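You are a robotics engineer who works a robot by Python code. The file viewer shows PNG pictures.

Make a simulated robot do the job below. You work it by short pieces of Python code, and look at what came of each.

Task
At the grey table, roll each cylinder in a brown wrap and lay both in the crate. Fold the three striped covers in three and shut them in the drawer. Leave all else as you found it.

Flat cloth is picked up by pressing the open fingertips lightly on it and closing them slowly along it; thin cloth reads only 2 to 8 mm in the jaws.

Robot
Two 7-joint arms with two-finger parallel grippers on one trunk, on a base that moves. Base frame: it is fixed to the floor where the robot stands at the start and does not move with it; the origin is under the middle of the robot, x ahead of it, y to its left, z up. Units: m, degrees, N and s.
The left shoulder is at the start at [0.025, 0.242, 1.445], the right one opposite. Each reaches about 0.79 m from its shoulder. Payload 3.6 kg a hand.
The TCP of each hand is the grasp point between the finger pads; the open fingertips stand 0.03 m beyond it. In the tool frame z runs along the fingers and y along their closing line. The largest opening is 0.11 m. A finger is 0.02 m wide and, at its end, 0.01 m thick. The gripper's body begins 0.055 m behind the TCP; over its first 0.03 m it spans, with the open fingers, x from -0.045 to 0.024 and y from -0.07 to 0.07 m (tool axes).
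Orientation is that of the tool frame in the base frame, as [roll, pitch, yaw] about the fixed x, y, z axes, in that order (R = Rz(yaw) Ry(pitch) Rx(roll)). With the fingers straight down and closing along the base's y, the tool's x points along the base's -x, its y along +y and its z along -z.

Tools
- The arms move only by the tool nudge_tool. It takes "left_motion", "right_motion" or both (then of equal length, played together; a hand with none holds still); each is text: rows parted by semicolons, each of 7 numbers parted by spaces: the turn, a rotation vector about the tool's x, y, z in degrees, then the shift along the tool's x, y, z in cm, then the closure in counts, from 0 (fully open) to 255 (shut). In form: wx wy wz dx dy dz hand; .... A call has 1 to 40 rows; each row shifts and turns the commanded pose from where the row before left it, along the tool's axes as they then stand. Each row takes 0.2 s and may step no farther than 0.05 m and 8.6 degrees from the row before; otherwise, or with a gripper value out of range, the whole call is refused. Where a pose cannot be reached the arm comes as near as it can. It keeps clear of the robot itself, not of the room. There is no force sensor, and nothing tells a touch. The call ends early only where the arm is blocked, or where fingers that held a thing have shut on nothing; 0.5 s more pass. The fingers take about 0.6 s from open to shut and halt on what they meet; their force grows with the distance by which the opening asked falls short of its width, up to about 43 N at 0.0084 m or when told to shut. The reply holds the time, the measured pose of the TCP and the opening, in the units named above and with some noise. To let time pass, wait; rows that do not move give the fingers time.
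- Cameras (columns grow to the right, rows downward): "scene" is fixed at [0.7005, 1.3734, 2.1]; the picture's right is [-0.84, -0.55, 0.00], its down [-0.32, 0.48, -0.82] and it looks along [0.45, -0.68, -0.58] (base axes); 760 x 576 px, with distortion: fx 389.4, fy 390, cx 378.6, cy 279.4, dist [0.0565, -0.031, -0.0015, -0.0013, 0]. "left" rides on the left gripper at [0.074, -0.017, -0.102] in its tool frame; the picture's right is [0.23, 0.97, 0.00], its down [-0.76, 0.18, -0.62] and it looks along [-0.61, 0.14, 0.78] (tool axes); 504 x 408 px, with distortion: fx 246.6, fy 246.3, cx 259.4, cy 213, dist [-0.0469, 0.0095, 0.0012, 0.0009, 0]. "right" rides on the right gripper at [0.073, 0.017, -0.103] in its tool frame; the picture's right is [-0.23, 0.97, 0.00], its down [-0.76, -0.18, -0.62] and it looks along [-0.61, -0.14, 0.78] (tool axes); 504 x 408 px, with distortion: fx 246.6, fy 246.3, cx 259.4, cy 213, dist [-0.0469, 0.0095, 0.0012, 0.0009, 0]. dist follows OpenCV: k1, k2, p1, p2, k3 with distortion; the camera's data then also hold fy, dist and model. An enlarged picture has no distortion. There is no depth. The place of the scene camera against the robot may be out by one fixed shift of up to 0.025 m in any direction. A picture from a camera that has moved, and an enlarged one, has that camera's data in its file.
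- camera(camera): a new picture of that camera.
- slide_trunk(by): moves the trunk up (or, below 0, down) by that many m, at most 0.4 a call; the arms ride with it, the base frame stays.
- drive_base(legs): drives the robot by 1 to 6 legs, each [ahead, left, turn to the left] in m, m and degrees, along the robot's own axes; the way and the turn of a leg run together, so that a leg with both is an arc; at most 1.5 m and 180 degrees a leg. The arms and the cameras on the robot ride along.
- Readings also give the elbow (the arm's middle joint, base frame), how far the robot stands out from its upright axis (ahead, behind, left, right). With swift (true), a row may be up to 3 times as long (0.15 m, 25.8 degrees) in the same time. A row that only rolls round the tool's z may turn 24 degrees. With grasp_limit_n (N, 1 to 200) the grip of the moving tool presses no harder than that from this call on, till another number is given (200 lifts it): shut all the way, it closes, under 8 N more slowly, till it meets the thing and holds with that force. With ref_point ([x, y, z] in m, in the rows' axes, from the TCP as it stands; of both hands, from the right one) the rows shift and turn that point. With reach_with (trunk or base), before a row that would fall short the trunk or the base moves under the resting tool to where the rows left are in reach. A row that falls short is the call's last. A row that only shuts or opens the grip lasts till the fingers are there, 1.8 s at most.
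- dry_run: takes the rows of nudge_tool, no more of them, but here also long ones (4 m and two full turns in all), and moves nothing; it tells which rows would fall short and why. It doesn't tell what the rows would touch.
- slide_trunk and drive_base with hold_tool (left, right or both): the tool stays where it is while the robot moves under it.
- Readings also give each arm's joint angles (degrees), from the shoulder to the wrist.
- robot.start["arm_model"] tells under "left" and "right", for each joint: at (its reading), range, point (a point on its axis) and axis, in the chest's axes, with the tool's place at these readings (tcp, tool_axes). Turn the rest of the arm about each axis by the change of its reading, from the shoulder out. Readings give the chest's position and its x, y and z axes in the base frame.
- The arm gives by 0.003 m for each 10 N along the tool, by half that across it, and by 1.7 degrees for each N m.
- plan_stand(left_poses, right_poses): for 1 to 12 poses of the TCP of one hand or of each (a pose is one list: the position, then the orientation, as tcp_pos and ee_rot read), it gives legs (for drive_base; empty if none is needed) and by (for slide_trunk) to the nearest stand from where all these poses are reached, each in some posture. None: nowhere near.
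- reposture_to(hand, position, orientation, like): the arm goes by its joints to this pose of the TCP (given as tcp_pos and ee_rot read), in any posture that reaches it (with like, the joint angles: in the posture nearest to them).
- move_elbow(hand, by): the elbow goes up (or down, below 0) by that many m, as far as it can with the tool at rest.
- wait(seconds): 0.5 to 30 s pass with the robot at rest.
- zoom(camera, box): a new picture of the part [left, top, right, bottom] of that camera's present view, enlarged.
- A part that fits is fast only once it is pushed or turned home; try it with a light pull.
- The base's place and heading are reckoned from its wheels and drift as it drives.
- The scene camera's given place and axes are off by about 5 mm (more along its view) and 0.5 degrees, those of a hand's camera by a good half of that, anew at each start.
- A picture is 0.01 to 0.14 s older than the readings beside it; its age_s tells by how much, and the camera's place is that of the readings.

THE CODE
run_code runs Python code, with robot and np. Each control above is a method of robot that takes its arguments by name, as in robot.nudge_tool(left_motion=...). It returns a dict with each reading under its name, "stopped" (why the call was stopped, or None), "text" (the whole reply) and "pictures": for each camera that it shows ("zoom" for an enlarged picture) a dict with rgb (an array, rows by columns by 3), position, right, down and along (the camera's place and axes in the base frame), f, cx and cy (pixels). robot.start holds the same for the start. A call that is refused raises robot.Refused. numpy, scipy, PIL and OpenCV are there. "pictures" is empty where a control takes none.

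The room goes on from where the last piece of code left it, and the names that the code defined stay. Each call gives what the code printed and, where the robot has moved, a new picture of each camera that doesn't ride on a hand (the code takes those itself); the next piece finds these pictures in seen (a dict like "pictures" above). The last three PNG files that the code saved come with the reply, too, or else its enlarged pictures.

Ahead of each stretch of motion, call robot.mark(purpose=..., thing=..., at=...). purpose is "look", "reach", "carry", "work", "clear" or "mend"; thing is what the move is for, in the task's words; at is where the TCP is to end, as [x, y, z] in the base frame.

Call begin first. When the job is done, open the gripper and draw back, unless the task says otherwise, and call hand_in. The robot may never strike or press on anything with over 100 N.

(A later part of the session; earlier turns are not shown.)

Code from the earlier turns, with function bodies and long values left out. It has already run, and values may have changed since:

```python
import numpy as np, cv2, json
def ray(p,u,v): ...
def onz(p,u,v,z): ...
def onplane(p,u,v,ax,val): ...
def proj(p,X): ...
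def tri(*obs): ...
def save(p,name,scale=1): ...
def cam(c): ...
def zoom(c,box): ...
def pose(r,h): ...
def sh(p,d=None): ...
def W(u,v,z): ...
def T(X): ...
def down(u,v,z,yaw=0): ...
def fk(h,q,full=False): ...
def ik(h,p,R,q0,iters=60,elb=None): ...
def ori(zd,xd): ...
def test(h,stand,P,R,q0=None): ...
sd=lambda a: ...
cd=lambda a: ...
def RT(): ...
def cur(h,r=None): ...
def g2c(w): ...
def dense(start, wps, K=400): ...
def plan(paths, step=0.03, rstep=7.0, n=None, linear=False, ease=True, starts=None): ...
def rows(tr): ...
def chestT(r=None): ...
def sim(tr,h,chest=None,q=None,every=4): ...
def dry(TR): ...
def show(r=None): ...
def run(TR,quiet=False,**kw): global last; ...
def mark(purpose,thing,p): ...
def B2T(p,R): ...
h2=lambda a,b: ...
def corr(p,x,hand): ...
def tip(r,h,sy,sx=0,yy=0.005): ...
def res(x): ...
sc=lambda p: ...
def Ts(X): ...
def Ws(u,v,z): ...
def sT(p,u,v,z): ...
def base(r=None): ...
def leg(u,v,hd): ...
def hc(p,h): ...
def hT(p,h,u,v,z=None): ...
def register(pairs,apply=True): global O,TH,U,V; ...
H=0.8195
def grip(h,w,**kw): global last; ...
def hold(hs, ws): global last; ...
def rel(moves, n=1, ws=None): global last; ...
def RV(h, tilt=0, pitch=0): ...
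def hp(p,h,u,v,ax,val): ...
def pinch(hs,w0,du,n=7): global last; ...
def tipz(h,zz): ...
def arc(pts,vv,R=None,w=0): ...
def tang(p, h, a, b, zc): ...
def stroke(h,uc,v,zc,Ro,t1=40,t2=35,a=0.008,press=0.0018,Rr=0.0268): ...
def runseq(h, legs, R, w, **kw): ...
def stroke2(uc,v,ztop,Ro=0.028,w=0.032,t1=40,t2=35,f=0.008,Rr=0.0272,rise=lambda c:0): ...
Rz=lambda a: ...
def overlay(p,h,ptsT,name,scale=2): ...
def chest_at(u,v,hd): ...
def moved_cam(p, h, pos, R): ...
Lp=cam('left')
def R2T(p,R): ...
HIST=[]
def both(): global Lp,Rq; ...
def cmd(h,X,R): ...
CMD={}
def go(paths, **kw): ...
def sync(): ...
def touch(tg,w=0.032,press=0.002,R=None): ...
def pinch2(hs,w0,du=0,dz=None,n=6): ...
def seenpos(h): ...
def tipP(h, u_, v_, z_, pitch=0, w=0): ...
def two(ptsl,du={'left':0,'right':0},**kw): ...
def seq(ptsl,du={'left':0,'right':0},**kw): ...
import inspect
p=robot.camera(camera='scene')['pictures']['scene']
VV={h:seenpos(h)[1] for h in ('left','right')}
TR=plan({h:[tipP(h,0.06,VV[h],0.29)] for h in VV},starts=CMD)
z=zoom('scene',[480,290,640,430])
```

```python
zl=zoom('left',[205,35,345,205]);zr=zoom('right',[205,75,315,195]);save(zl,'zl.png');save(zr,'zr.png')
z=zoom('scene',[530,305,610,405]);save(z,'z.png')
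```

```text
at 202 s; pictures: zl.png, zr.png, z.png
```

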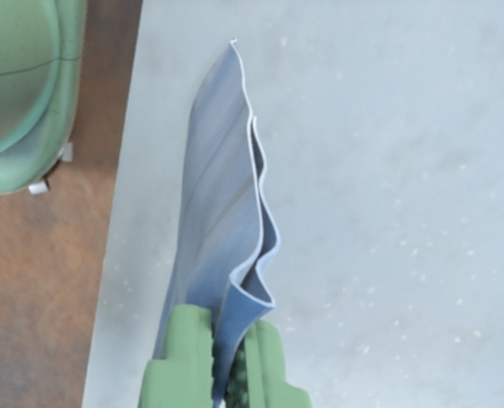

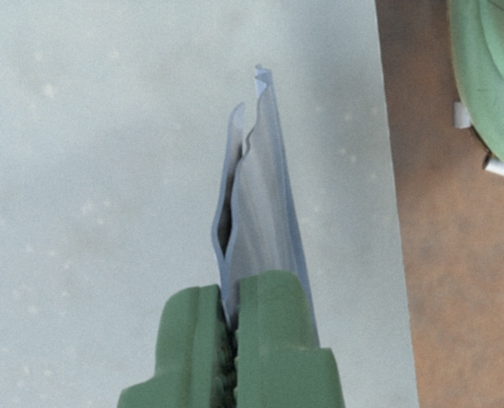

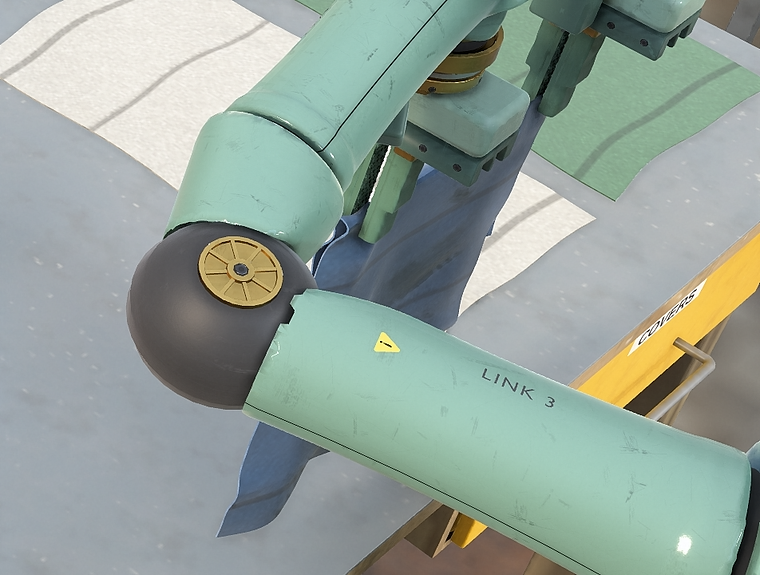

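```python
L0,R0,_=HIST[-2]
print('far L',hT(L0,'l',*h2(895,353)).round(3),'far R',hT(R0,'r',*h2(152,365)).round(3))
print('far edge L2',hT(L0,'l',*h2(755,545)).round(3),'far R2',hT(R0,'r',*h2(268,533)).round(3))
print('pleat L base',hT(L0,'l',*h2(535,278)).round(3),hT(L0,'l',*h2(552,280)).round(3),'R',hT(R0,'r',*h2(497,308)).round(3),hT(R0,'r',*h2(515,306)).round(3))
for zz in (0.83,0.84,0.85,0.86,0.87,0.88,0.9):
    print(zz,sT(z,452,328,zz).round(3),hT(Rq,'r',*h2(525,190),zz).round(3),'|',sT(z,216,537,zz).round(3),hT(zl,'l',235,40,zz).round(3))
for zz in (0.98,0.99,1.0,1.01,1.02):
    print(zz,hT(zl,'l',255,117,zz).round(3),hT(zr,'r',243,104,zz).round(3), sT(z,491,235,zz).round(3))
```

```text
far L [0.194 0.862 0.82 ] far R [0.191 0.612 0.82 ]
far edge L2 [0.201 0.766 0.82 ] far R2 [0.199 0.696 0.82 ]
pleat L base [0.08  0.859 0.82 ] [0.084 0.859 0.82 ] R [0.078 0.619 0.82 ] [0.073 0.62  0.82 ]
0.83 [0.077 0.551 0.83 ] [0.057 0.65  0.83 ] | [0.066 0.859 0.83 ] [0.059 0.88  0.83 ]
0.84 [0.074 0.562 0.84 ] [0.056 0.648 0.84 ] | [0.062 0.867 0.84 ] [0.059 0.881 0.84 ]
0.85 [0.07  0.573 0.85 ] [0.056 0.646 0.85 ] | [0.059 0.876 0.85 ] [0.058 0.881 0.85 ]
0.86 [0.067 0.584 0.86 ] [0.055 0.644 0.86 ] | [0.056 0.885 0.86 ] [0.058 0.882 0.86 ]
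0.87 [0.063 0.595 0.87 ] [0.055 0.641 0.87 ] | [0.052 0.893 0.87 ] [0.057 0.883 0.87 ]
0.88 [0.06  0.606 0.88 ] [0.055 0.639 0.88 ] | [0.049 0.902 0.88 ] [0.057 0.883 0.88 ]
0.9 [0.053 0.629 0.9  ] [0.054 0.635 0.9  ] | [0.042 0.92  0.9  ] [0.056 0.885 0.9  ]
0.98 [0.067 0.867 0.98 ] [0.058 0.625 0.98 ] [0.058 0.616 0.98 ]
0.99 [0.066 0.869 0.99 ] [0.057 0.623 0.99 ] [0.054 0.628 0.99 ]
1.0 [0.065 0.87  1.   ] [0.056 0.62  1.   ] [0.05 0.64 1.  ]
1.01 [0.064 0.872 1.01 ] [0.056 0.617 1.01 ] [0.047 0.652 1.01 ]
1.02 [0.063 0.873 1.02 ] [0.055 0.615 1.02 ] [0.043 0.664 1.02 ]
at 202 s; pictures: none, as the robot has not moved
```

```python
def two2(ptsl,**kw):
    # pts: (u,z,pitch,w,du_right,dz_right)
    P={'left':[],'right':[]}
    for a in ptsl:
        u_,z_,pi_,w_,dur,dzr=a
        P['left'].append(tipP('left',u_,VV['left'],z_,pi_,w_));P['right'].append(tipP('right',u_+dur,VV['right'],z_+dzr,pi_,w_))
    if kw.pop('test',False): return dry(plan(P,starts=CMD,**kw))
    return go(P,**kw)
for pi_ in (20,30,40):
    two2([(0.115,0.125,0,0,0,0.015),(-0.005,0.014,pi_,0,-0.012,0)],test=True)
mark('work','blue striped cover',(0.115,0.73,H+0.155))
two2([(0.01,0.278,0,0,0,0.012),(-0.014,0.255,0,0,0,0.016),(-0.010,0.224,0,0,0,0.016),(0.025,0.198,0,0,0,0.016),(0.115,0.122,0,0,0,0.016)],step=0.014)
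both()
```

```text
DRY every row is in reach
DRY every row is in reach
DRY every row is in reach
left err mm [-0.6 -0.9  0.5] deg [ 0.1  0.2 -0.1]
right err mm [-0.3 -0.6 -0.7] deg [-0.1 -0.   0.2]
left [0.1185 0.8303 0.9736] z [-0.003  0.002 -1.   ] x [0.002 1.    0.002] w 0.0068 q [65.3, 19.7, -64.5, 96.1, 111.7, -133.8, 26.2] elb [-0.016  1.078  1.1  ]
right [0.1124 0.6284 0.9861] z [ 0.    -0.002 -1.   ] x [ 0.003 -1.     0.002] w 0.0022 q [81.0, 32.4, -83.1, 102.2, 114.0, -111.7, 14.4] elb [-0.022  0.372  1.175]
t 207.3 stopped None ["left joints allow a turn about the tool's z of: [210.0, -160.0]", "right joints allow a turn about the tool's z of: [190.0, -210.0]"] chest [-0.307  0.76   1.245]
at 208 s; pictures: scene, l.png, r.png
```

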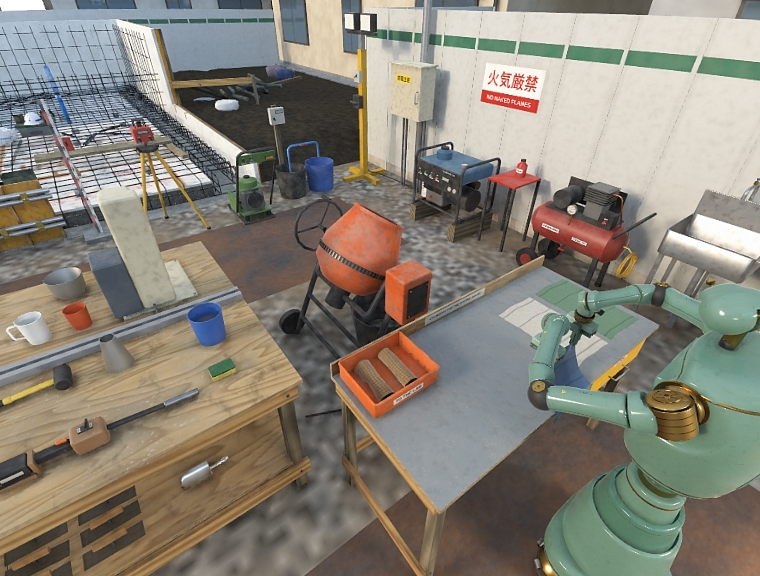

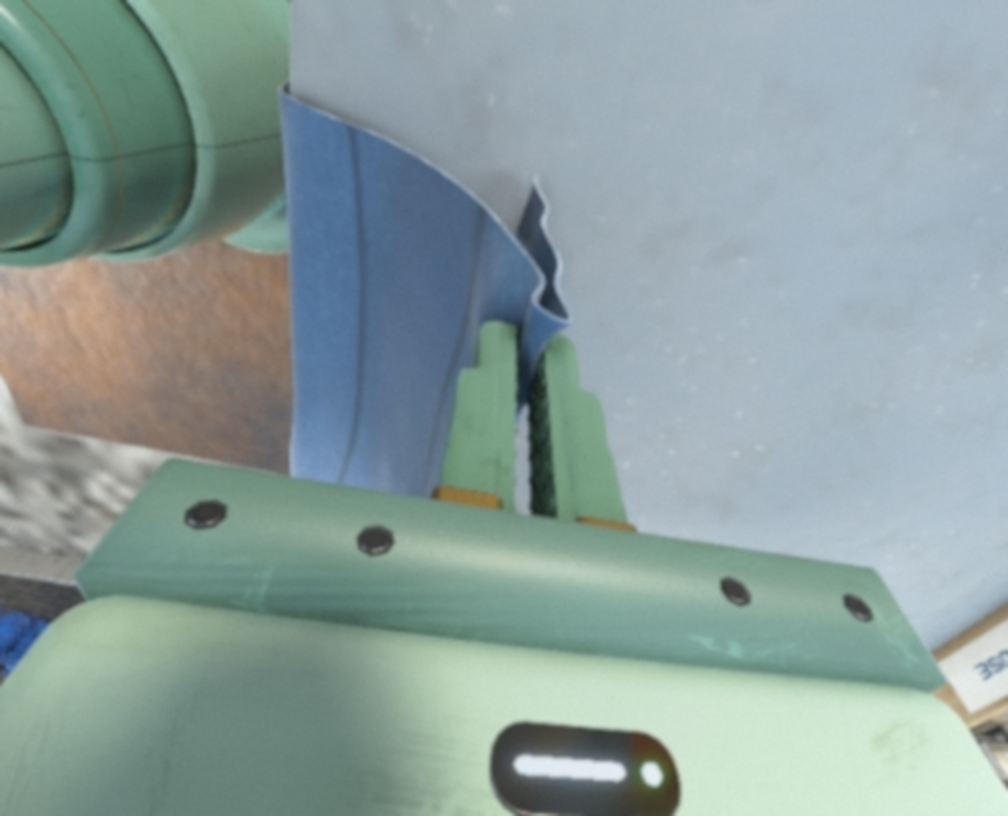

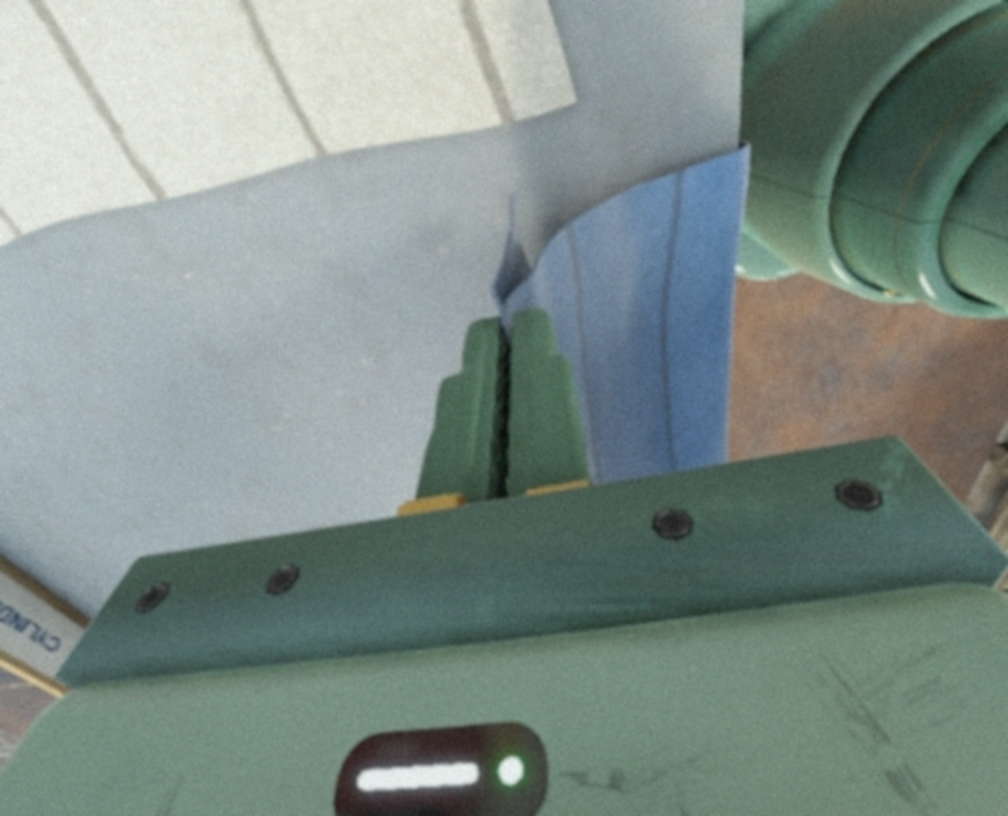

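```python
z=zoom('scene',[535,340,615,410]);save(z,'z.png')
zl=zoom('left',[125,25,305,185]);zr=zoom('right',[225,50,395,190]);save(zl,'zl.png',2);save(zr,'zr.png',2)
print(hT(Lp,'l',*h2(350,125)).round(3),hT(Lp,'l',*h2(284,90)).round(3),hT(Rq,'r',*h2(681,172)).round(3),hT(Rq,'r',*h2(748,147)).round(3))
print(hp(Lp,'l',*h2(480,205),1,0.862).round(3),hp(Rq,'r',*h2(567,228),1,0.615).round(3))
```

```text
[0.027 0.864 0.82 ] [-0.002  0.871  0.82 ] [0.028 0.628 0.82 ] [-0.005  0.623  0.82 ]
[0.093 0.862 0.895] [0.091 0.615 0.908]
at 208 s; pictures: z.png, zl.png, zr.png
```

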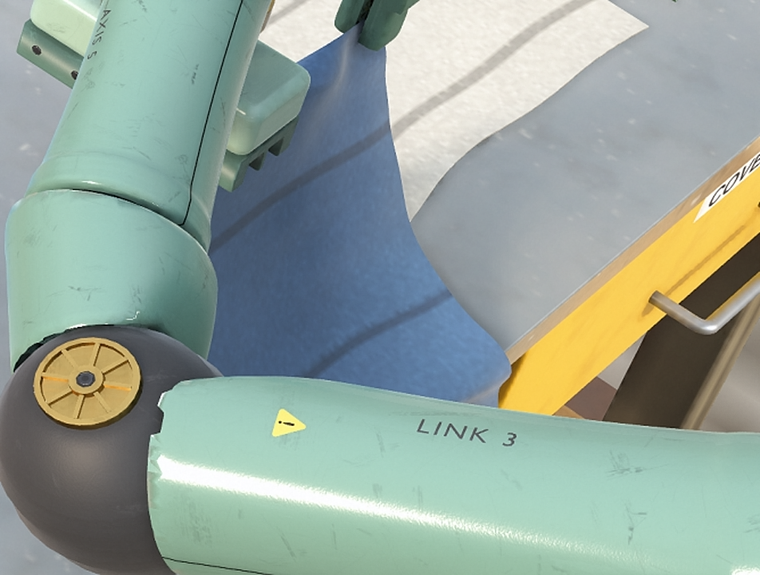

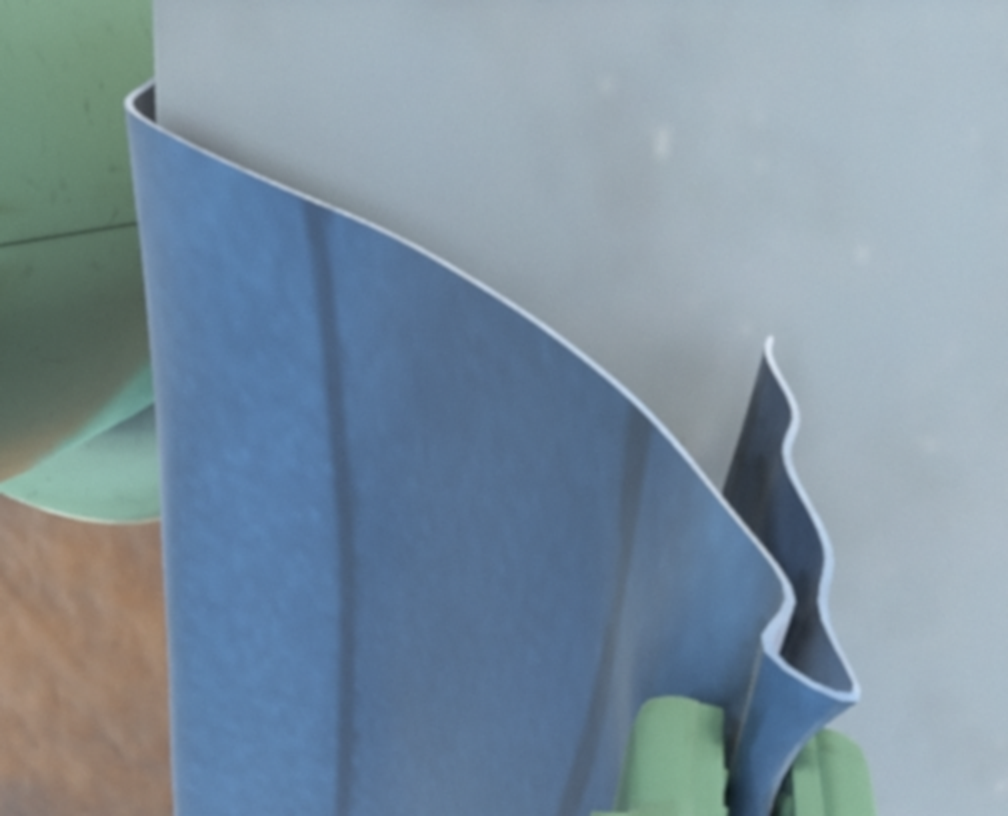

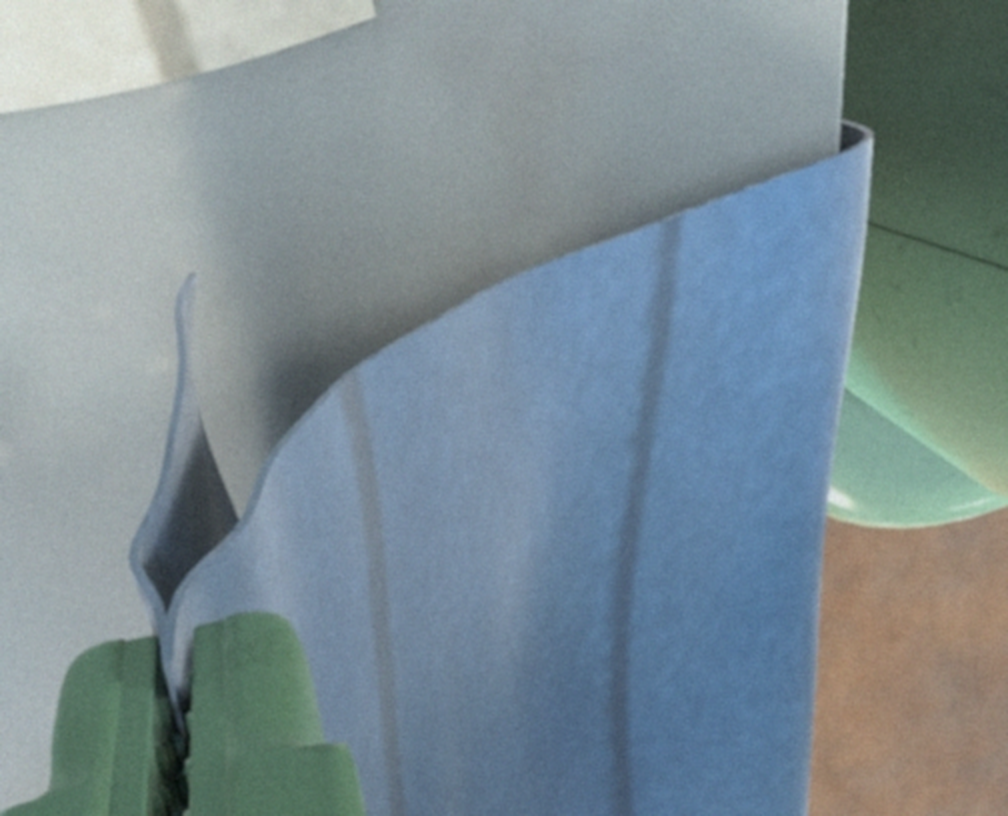

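```python
mark('work','blue striped cover',(0.17,0.73,H+0.155))
two2([(0.168,0.122,0,0,0,0.016)],step=0.012)
both()
print(hT(Lp,'l',*h2(350,125)).round(3))
```

```text
left err mm [-0.6 -0.8  0.2] deg [-0.1  0.1 -0.1]
right err mm [-0.2 -0.7 -0.4] deg [-0.1 -0.   0.2]
left [0.1715 0.8304 0.9733] z [-0.002 -0.002 -1.   ] x [ 0.002  1.    -0.002] w 0.0068 q [66.9, 14.6, -60.6, 81.5, 106.6, -131.9, 14.3] elb [-0.007  1.052  1.106]
right [0.1655 0.6282 0.9864] z [ 0.    -0.002 -1.   ] x [ 0.003 -1.     0.002] w 0.0022 q [81.3, 27.2, -81.0, 87.7, 113.6, -112.0, 5.0] elb [-0.01   0.398  1.175]
t 209.8 stopped None ["left joints allow a turn about the tool's z of: [190.0, -170.0]", "right joints allow a turn about the tool's z of: [200.0, -200.0]"] chest [-0.307  0.76   1.245]
[0.08  0.863 0.82 ]
at 210 s; pictures: scene, l.png, r.png
```

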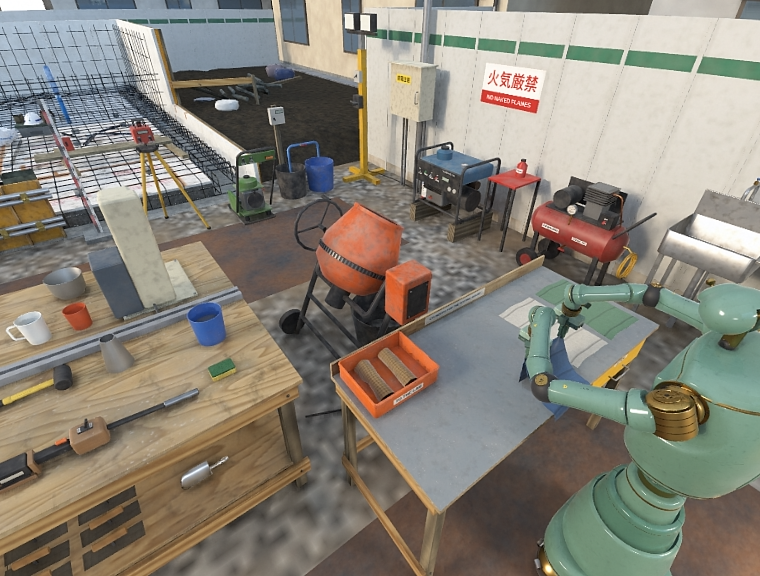

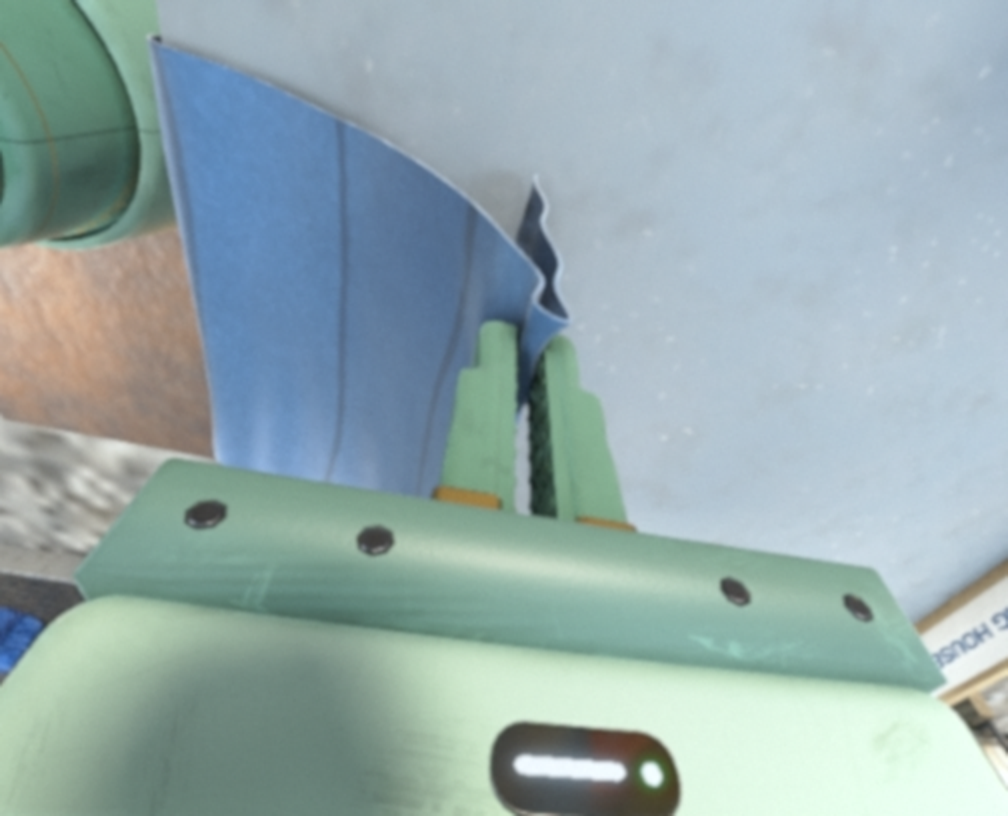

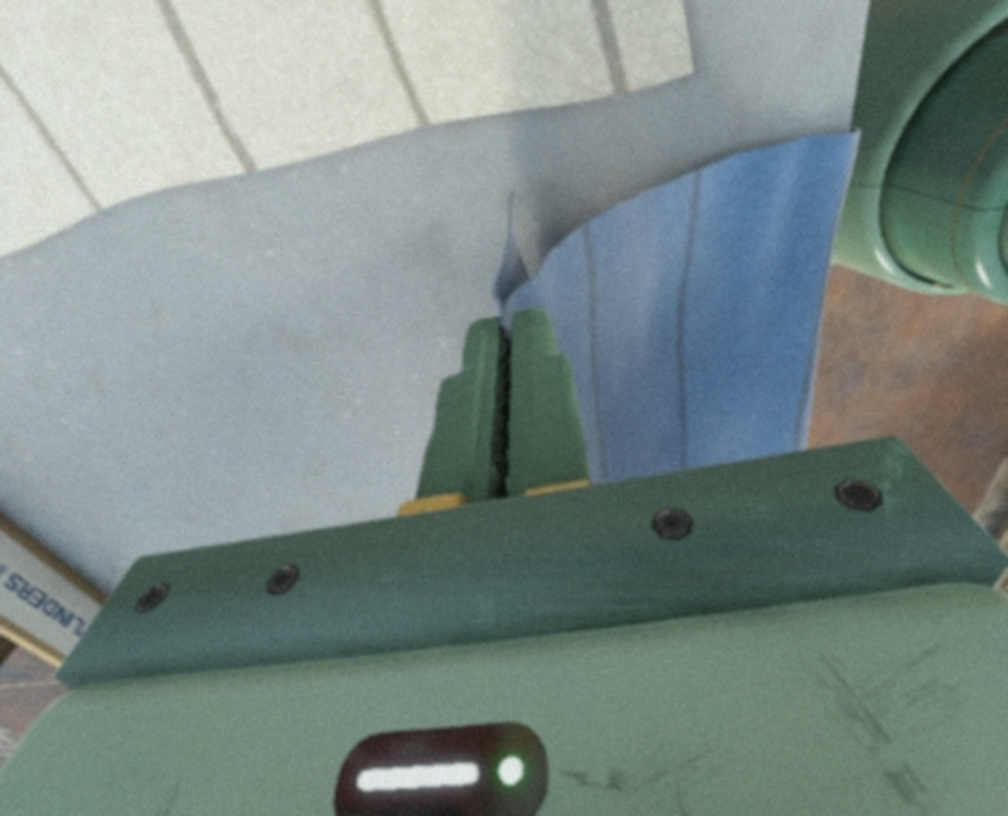

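```python
z=zoom('scene',[535,365,615,435]);save(z,'z.png')
zl=zoom('left',[55,0,135,70]);zr=zoom('right',[385,40,465,110]);save(zl,'zl.png',1);save(zr,'zr.png',1)
print(hT(Lp,'l',*h2(341,121)).round(3),hT(Lp,'l',*h2(150,38)).round(3),hT(Rq,'r',*h2(698,169)).round(3),hT(Rq,'r',*h2(858,130)).round(3))
```

```text
[0.076 0.864 0.82 ] [-0.003  0.879  0.82 ] [0.073 0.628 0.82 ] [-0.004  0.626  0.82 ]
at 211 s; pictures: z.png, zl.png, zr.png
```

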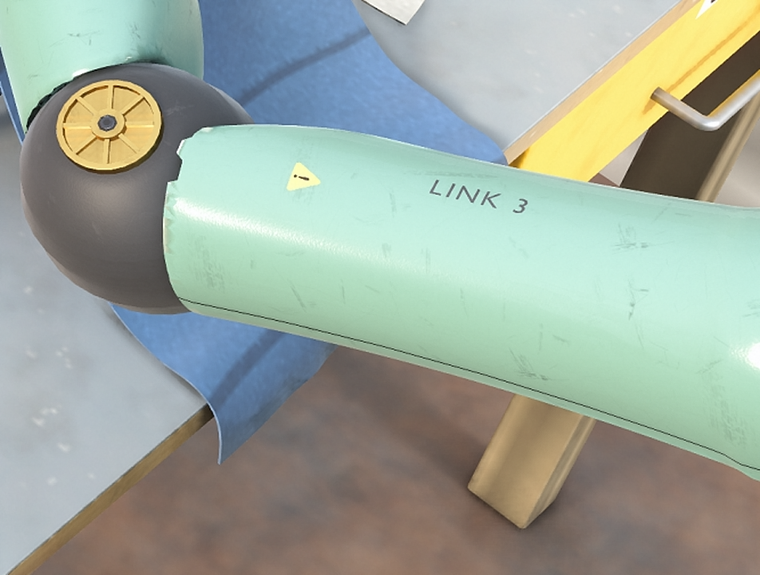

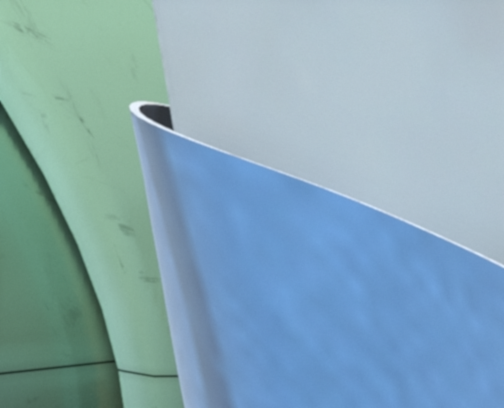

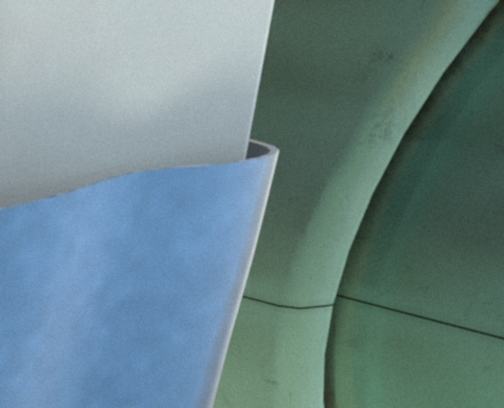

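```python
for zz in (0.81,0.80,0.79,0.785,0.78):
    print(zz,sT(z,219,463,zz).round(3),sT(z,212,405,zz+0.02).round(3))
print(hT(zl,'l',152,110).round(3),hT(zl,'l',170,130).round(3),hT(zr,'r',245,160).round(3))
```

```text
0.81 [-0.021  0.889  0.81 ] [-0.006  0.881  0.83 ]
0.8 [-0.018  0.881  0.8  ] [-0.003  0.873  0.82 ]
0.79 [-0.015  0.872  0.79 ] [-0.     0.864  0.81 ]
0.785 [-0.014  0.868  0.785] [0.001 0.86  0.805]
0.78 [-0.013  0.864  0.78 ] [0.003 0.856 0.8  ]
[-0.001  0.879  0.82 ] [0.001 0.877 0.82 ] [-0.     0.627  0.82 ]
at 211 s; pictures: none, as the robot has not moved
```

```python
mark('work','blue striped cover',(0.0,0.73,H+0.04))
two2([(0.179,0.122,0,0,0.005,0.016)],n=2,ease=False)
two2([(0.125,0.120,0,0,0,0.016),(0.08,0.092,8,0,-0.002,0.013),(0.042,0.056,20,0,-0.006,0.008),(0.010,0.016,35,0,-0.012,0.0)],step=0.014)
both()
z=zoom('scene',[515,345,615,435]);save(z,'z.png')
```

```text
left err mm [-0.7 -1.3  0.9] deg [-0.1  0.2 -0.1]
right err mm [-0.1 -0.7 -0.9] deg [-0.1 -0.   0.2]
left [0.1824 0.8298 0.974 ] z [-0.003 -0.002 -1.   ] x [ 0.002  1.    -0.002] w 0.0065 q [67.5, 13.2, -59.9, 78.0, 105.4, -131.3, 11.7] elb [-0.005  1.045  1.109]
right [0.1816 0.6282 0.9859] z [ 0.    -0.002 -1.   ] x [ 0.003 -1.     0.002] w 0.0022 q [81.4, 25.2, -80.4, 82.8, 113.3, -112.1, 1.9] elb [-0.005  0.407  1.175]
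t 211.8 stopped None ["left joints allow a turn about the tool's z of: [190.0, -170.0]", "right joints allow a turn about the tool's z of: [200.0, -190.0]"] chest [-0.307  0.76   1.245]
left err mm [-0.7 -1.3  0.8] deg [0.1 0.2 0.2]
right err mm [-0.7 -0.2 -0.5] deg [0.2 0.1 0.1]
left [-0.0045  0.8298  0.8648] z [ 0.571  0.003 -0.821] x [-0.003  1.     0.002] w 0.0065 q [38.9, 27.5, -85.2, 125.2, 42.4, -121.7, 38.4] elb [-0.122  1.118  1.001]
right [-0.0218  0.6288  0.8576] z [ 0.572  0.004 -0.82 ] x [ 0.001 -1.    -0.003] w 0.0022 q [51.9, 38.8, -102.1, 131.6, 39.4, -110.9, 45.0] elb [-0.109  0.343  1.058]
t 216.7 stopped None ["left joints allow a turn about the tool's z of: [260.0, -190.0]", "right joints allow a turn about the tool's z of: [220.0, -250.0]"] chest [-0.307  0.76   1.244]
at 217 s; pictures: scene, l.png, r.png, z.png
```

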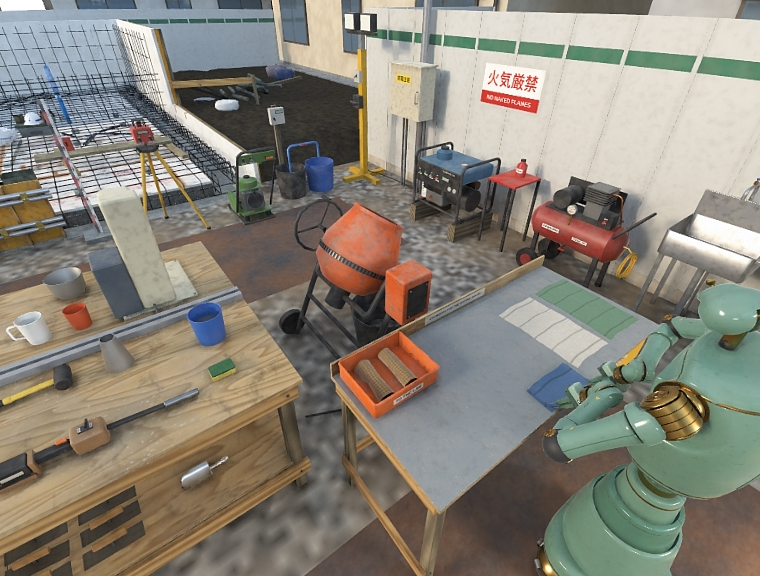

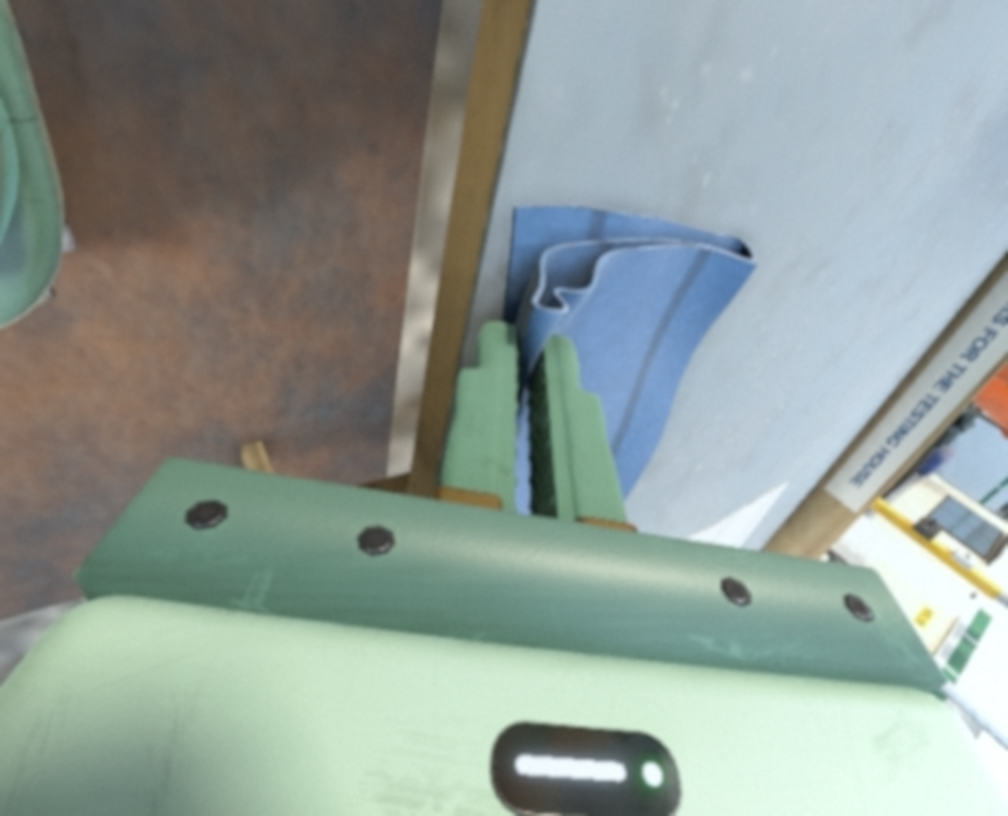

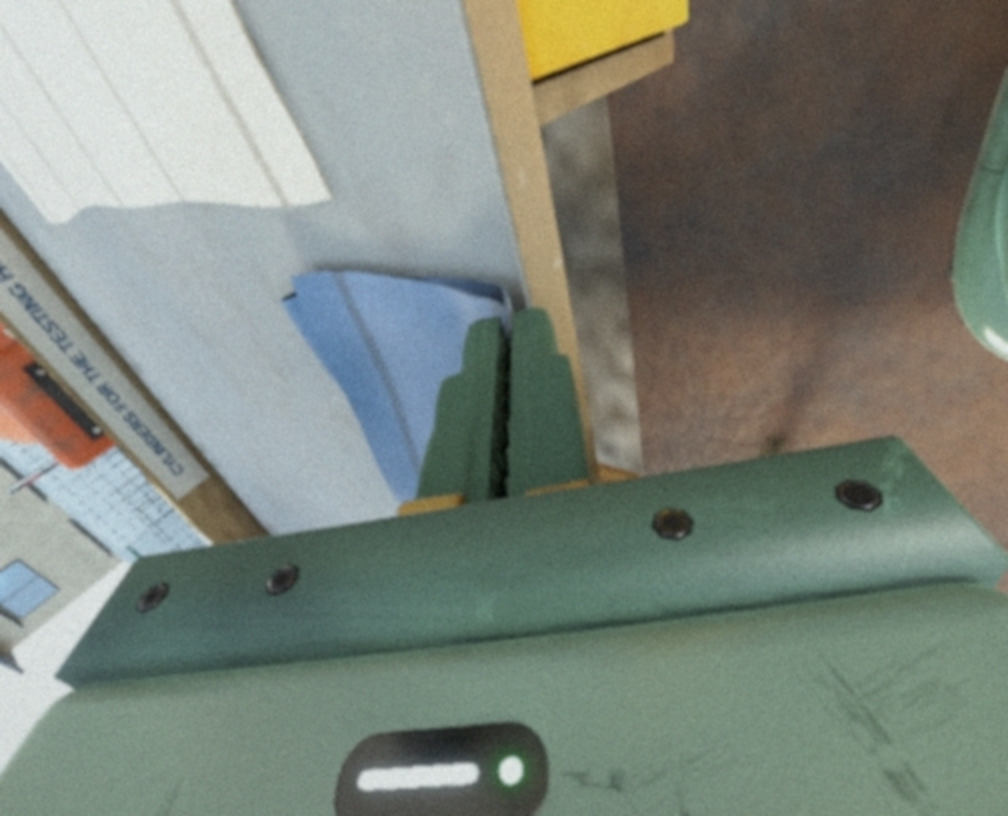

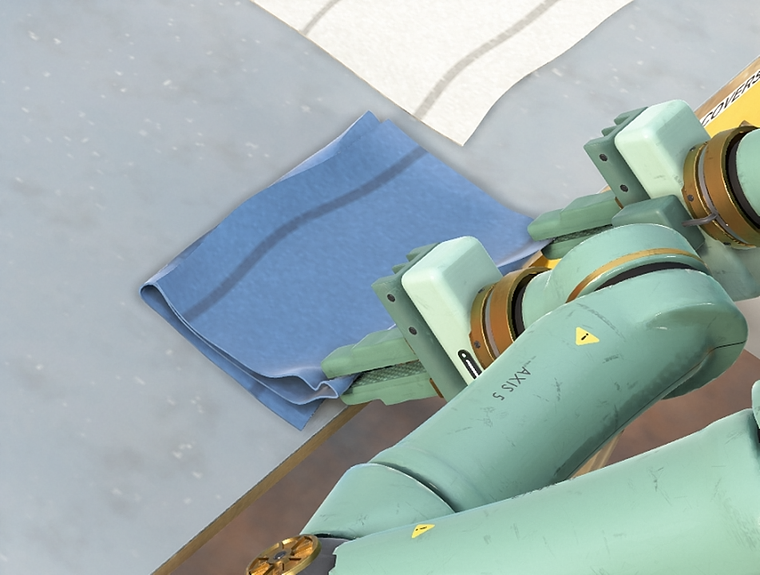

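```python
print('L bottom corner',hT(Lp,'l',*h2(514,207)).round(3),'stripe',hT(Lp,'l',*h2(600,210)).round(3),'fold',hT(Lp,'l',*h2(750,252),H+0.005).round(3),'top corner',hT(Lp,'l',*h2(756,264),H+0.008).round(3))
print('R top corner',hT(Rq,'r',*h2(294,277),H+0.008).round(3),'fold',hT(Rq,'r',*h2(283,300),H+0.005).round(3))
print('scene',[sT(z,*a,H+0.004).round(3).tolist() for a in [(302,431),(141,291),(368,111),(380,121),(250,197)]])
zr=zoom('right',[205,110,305,190]);save(zr,'zr.png',2)
zl=zoom('left',[230,85,390,185]);save(zl,'zl.png',2)
```

```text
L bottom corner [0.007 0.872 0.82 ] stripe [0.039 0.873 0.82 ] fold [0.13  0.862 0.824] top corner [0.134 0.858 0.828]
R top corner [0.118 0.616 0.828] fold [0.146 0.63  0.824]
scene [[0.004, 0.874, 0.824], [0.125, 0.865, 0.824], [0.129, 0.613, 0.824], [0.119, 0.614, 0.824], [0.131, 0.743, 0.824]]
at 217 s; pictures: zr.png, zl.png
```

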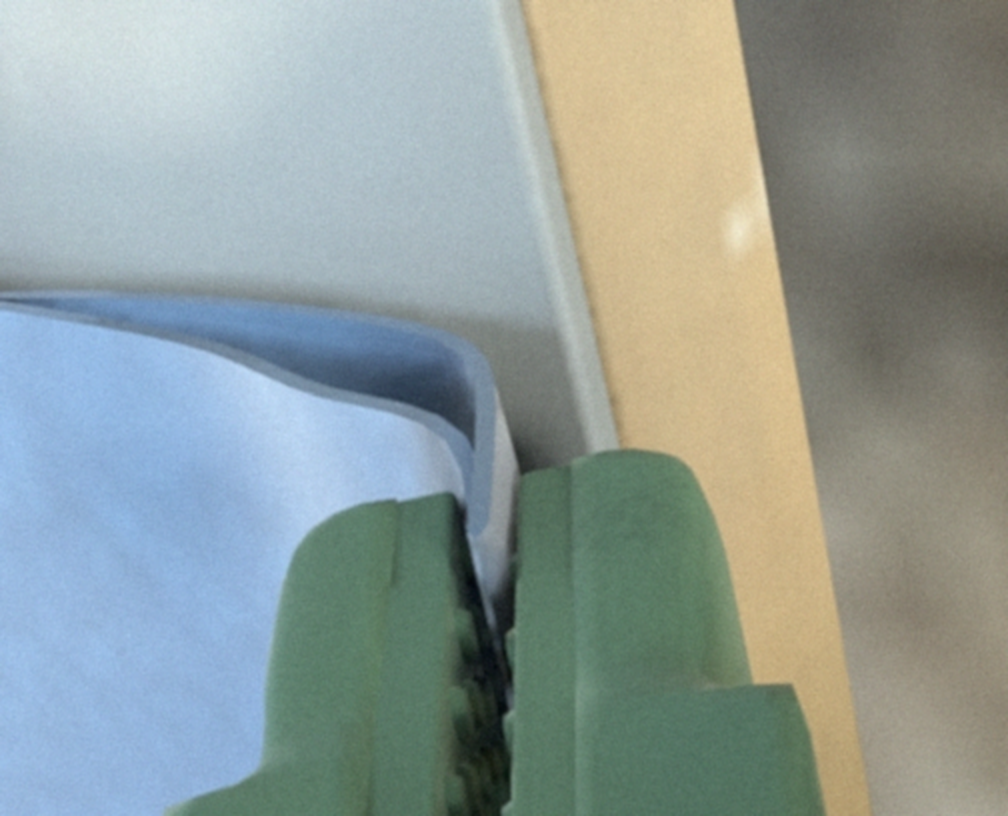

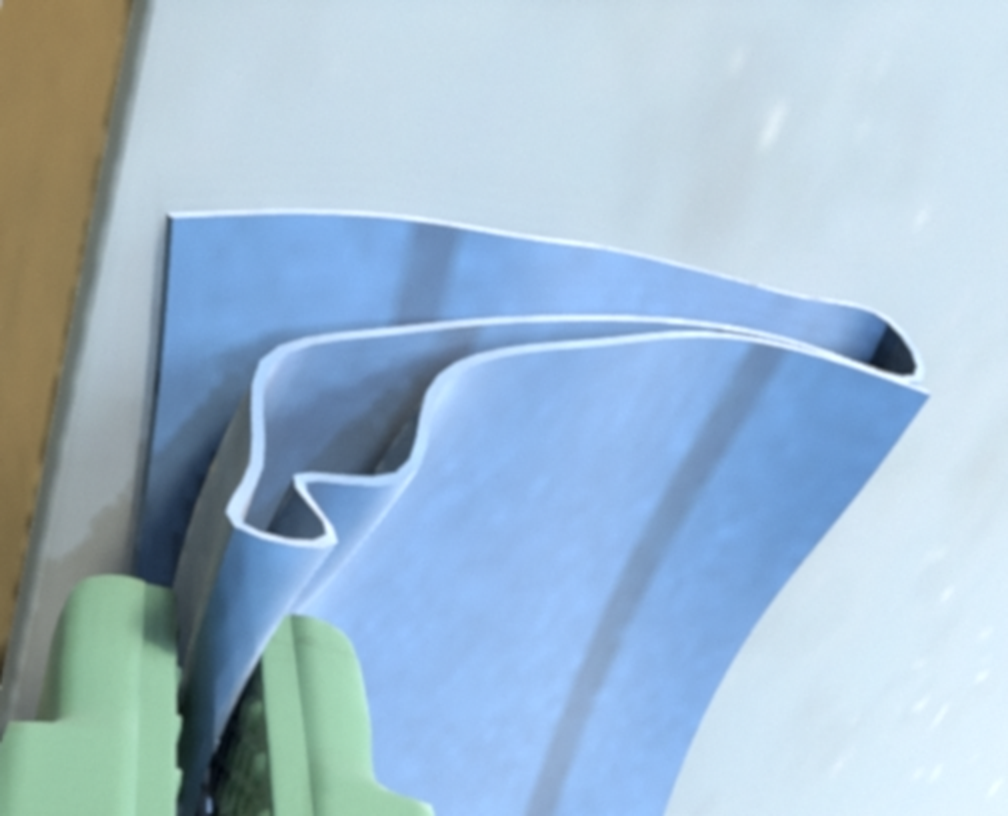

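```python
mark('mend','blue striped cover',(0.01,0.73,H+0.04))
two2([(0.05,0.06,20,0,-0.006,0.008),(0.105,0.110,6,0,-0.002,0.014),(0.155,0.121,0,0,0,0.016)],step=0.018,quiet=True)
two2([(0.118,0.098,8,0,-0.002,0.013),(0.075,0.06,22,0,-0.006,0.008),(0.031,0.014,38,0,-0.012,0.0)],step=0.014)
both()
z=zoom('scene',[515,345,615,435]);save(z,'z.png')
```

```text
left err mm [-0.1 -0.4  0.5] deg [-0.2  0.1 -0.1]
right err mm [-1.1 -0.7 -0.5] deg [ 0.  -0.2  0.1]
left [0.0157 0.8307 0.8618] z [ 0.614 -0.004 -0.789] x [ 0.002  1.    -0.003] w 0.0065 q [37.2, 27.8, -82.6, 122.5, 35.6, -115.9, 32.5] elb [-0.129  1.119  0.998]
right [-0.0024  0.6283  0.8545] z [ 0.618  0.001 -0.786] x [ 0.001 -1.     0.   ] w 0.0022 q [50.6, 38.7, -100.3, 128.6, 34.7, -108.0, 41.9] elb [-0.112  0.343  1.054]
t 224.7 stopped None ["left joints allow a turn about the tool's z of: [260.0, -180.0]", "right joints allow a turn about the tool's z of: [220.0, -250.0]"] chest [-0.307  0.76   1.245]
at 225 s; pictures: scene, l.png, r.png, z.png
```

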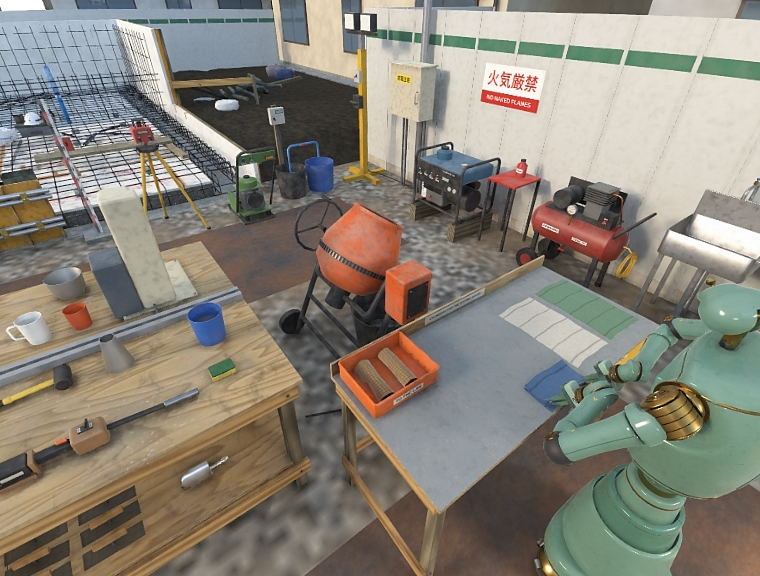

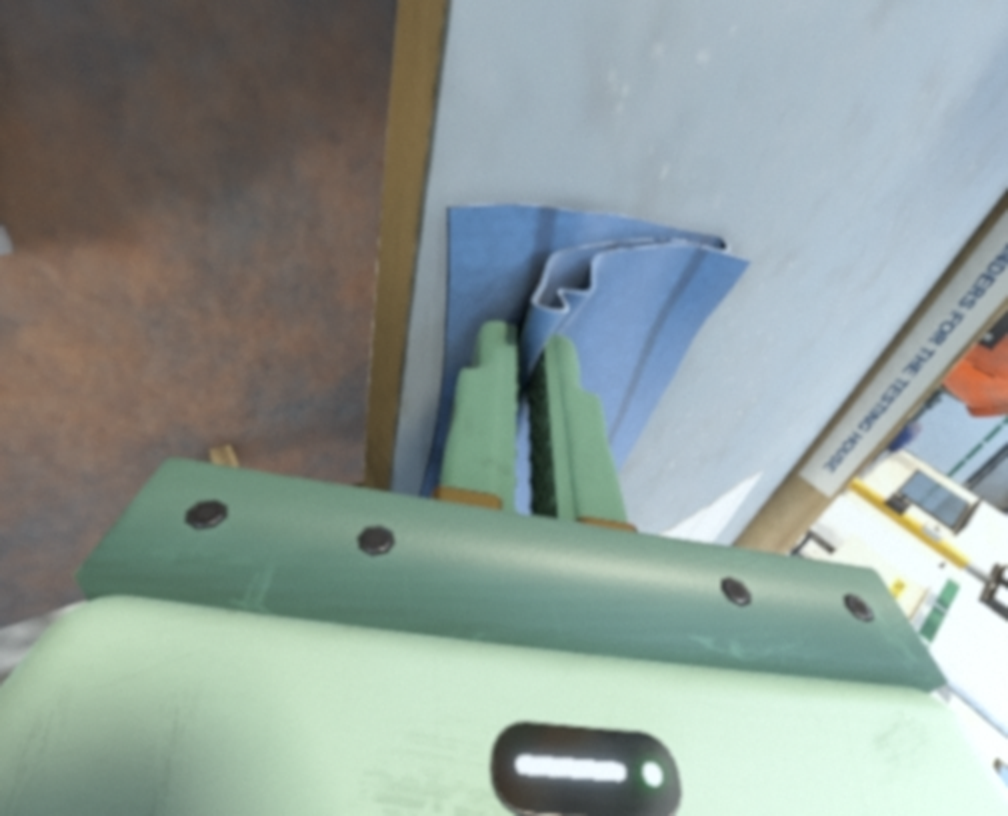

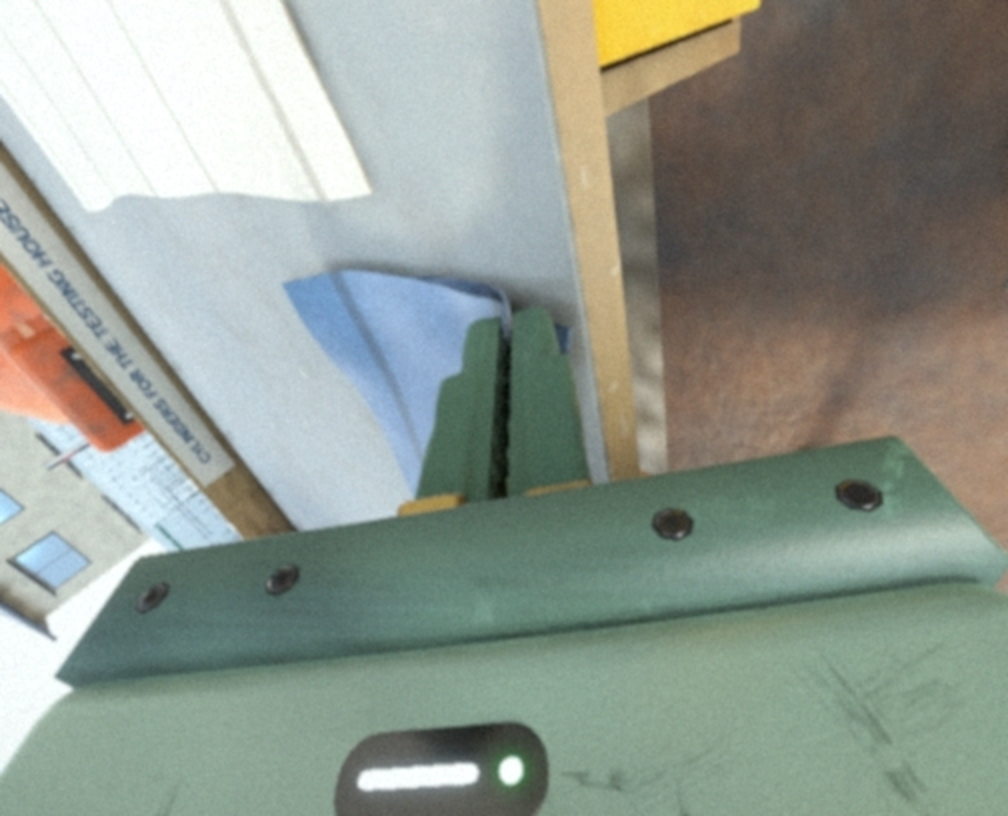

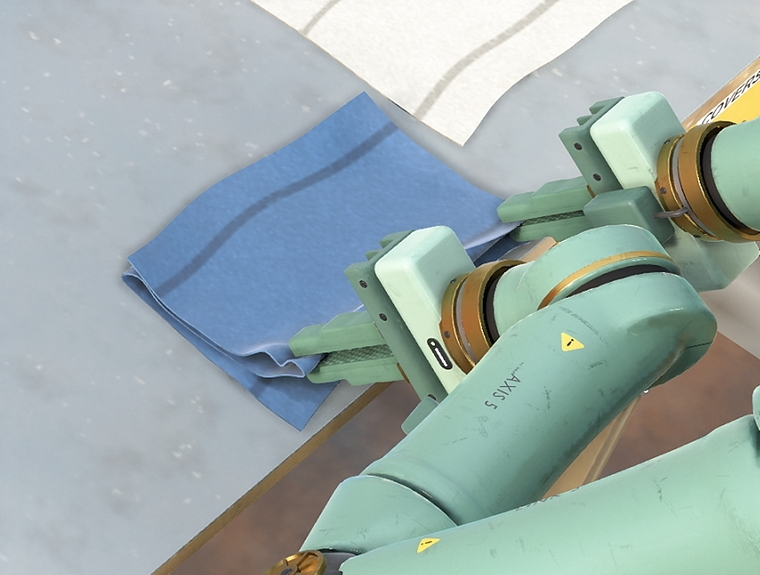

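```python
mark('clear','blue striped cover',(-0.03,0.73,H+0.07))
nn=np.array([cd(38),sd(38)])
two2([(0.031+0.012*nn[0]-0.004,0.014+0.012*nn[1],38,0.028,-0.012,0)],n=4,ease=False,quiet=True)
two2([(0.0,0.026,36,0.034,-0.012,0),(-0.008,0.06,25,0.045,-0.006,0)],step=0.012)
both()
z=zoom('scene',[515,345,615,435]);save(z,'z.png')
```

```text
left err mm [-0.5 -0.5 -0.4] deg [ 0.1 -0.1 -0.3]
right err mm [-0.5 -1.1 -0.5] deg [ 0.1 -0.3  0.2]
left [-0.0175  0.8306  0.9096] z [ 0.424 -0.001 -0.906] x [0.006 1.    0.002] w 0.0443 q [30.6, 22.9, -67.0, 131.7, 65.1, -143.0, 38.3] elb [-0.148  1.096  0.978]
right [-0.0293  0.6278  0.9045] z [ 0.427  0.003 -0.904] x [ 0.003 -1.    -0.002] w 0.0443 q [53.7, 39.9, -91.0, 138.5, 63.1, -120.0, 44.0] elb [-0.102  0.338  1.07 ]
t 228.3 stopped None ["left joints allow a turn about the tool's z of: [260.0, -130.0]", "right joints allow a turn about the tool's z of: [200.0, -250.0]"] chest [-0.307  0.76   1.245]
at 228 s; pictures: scene, l.png, r.png, z.png
```

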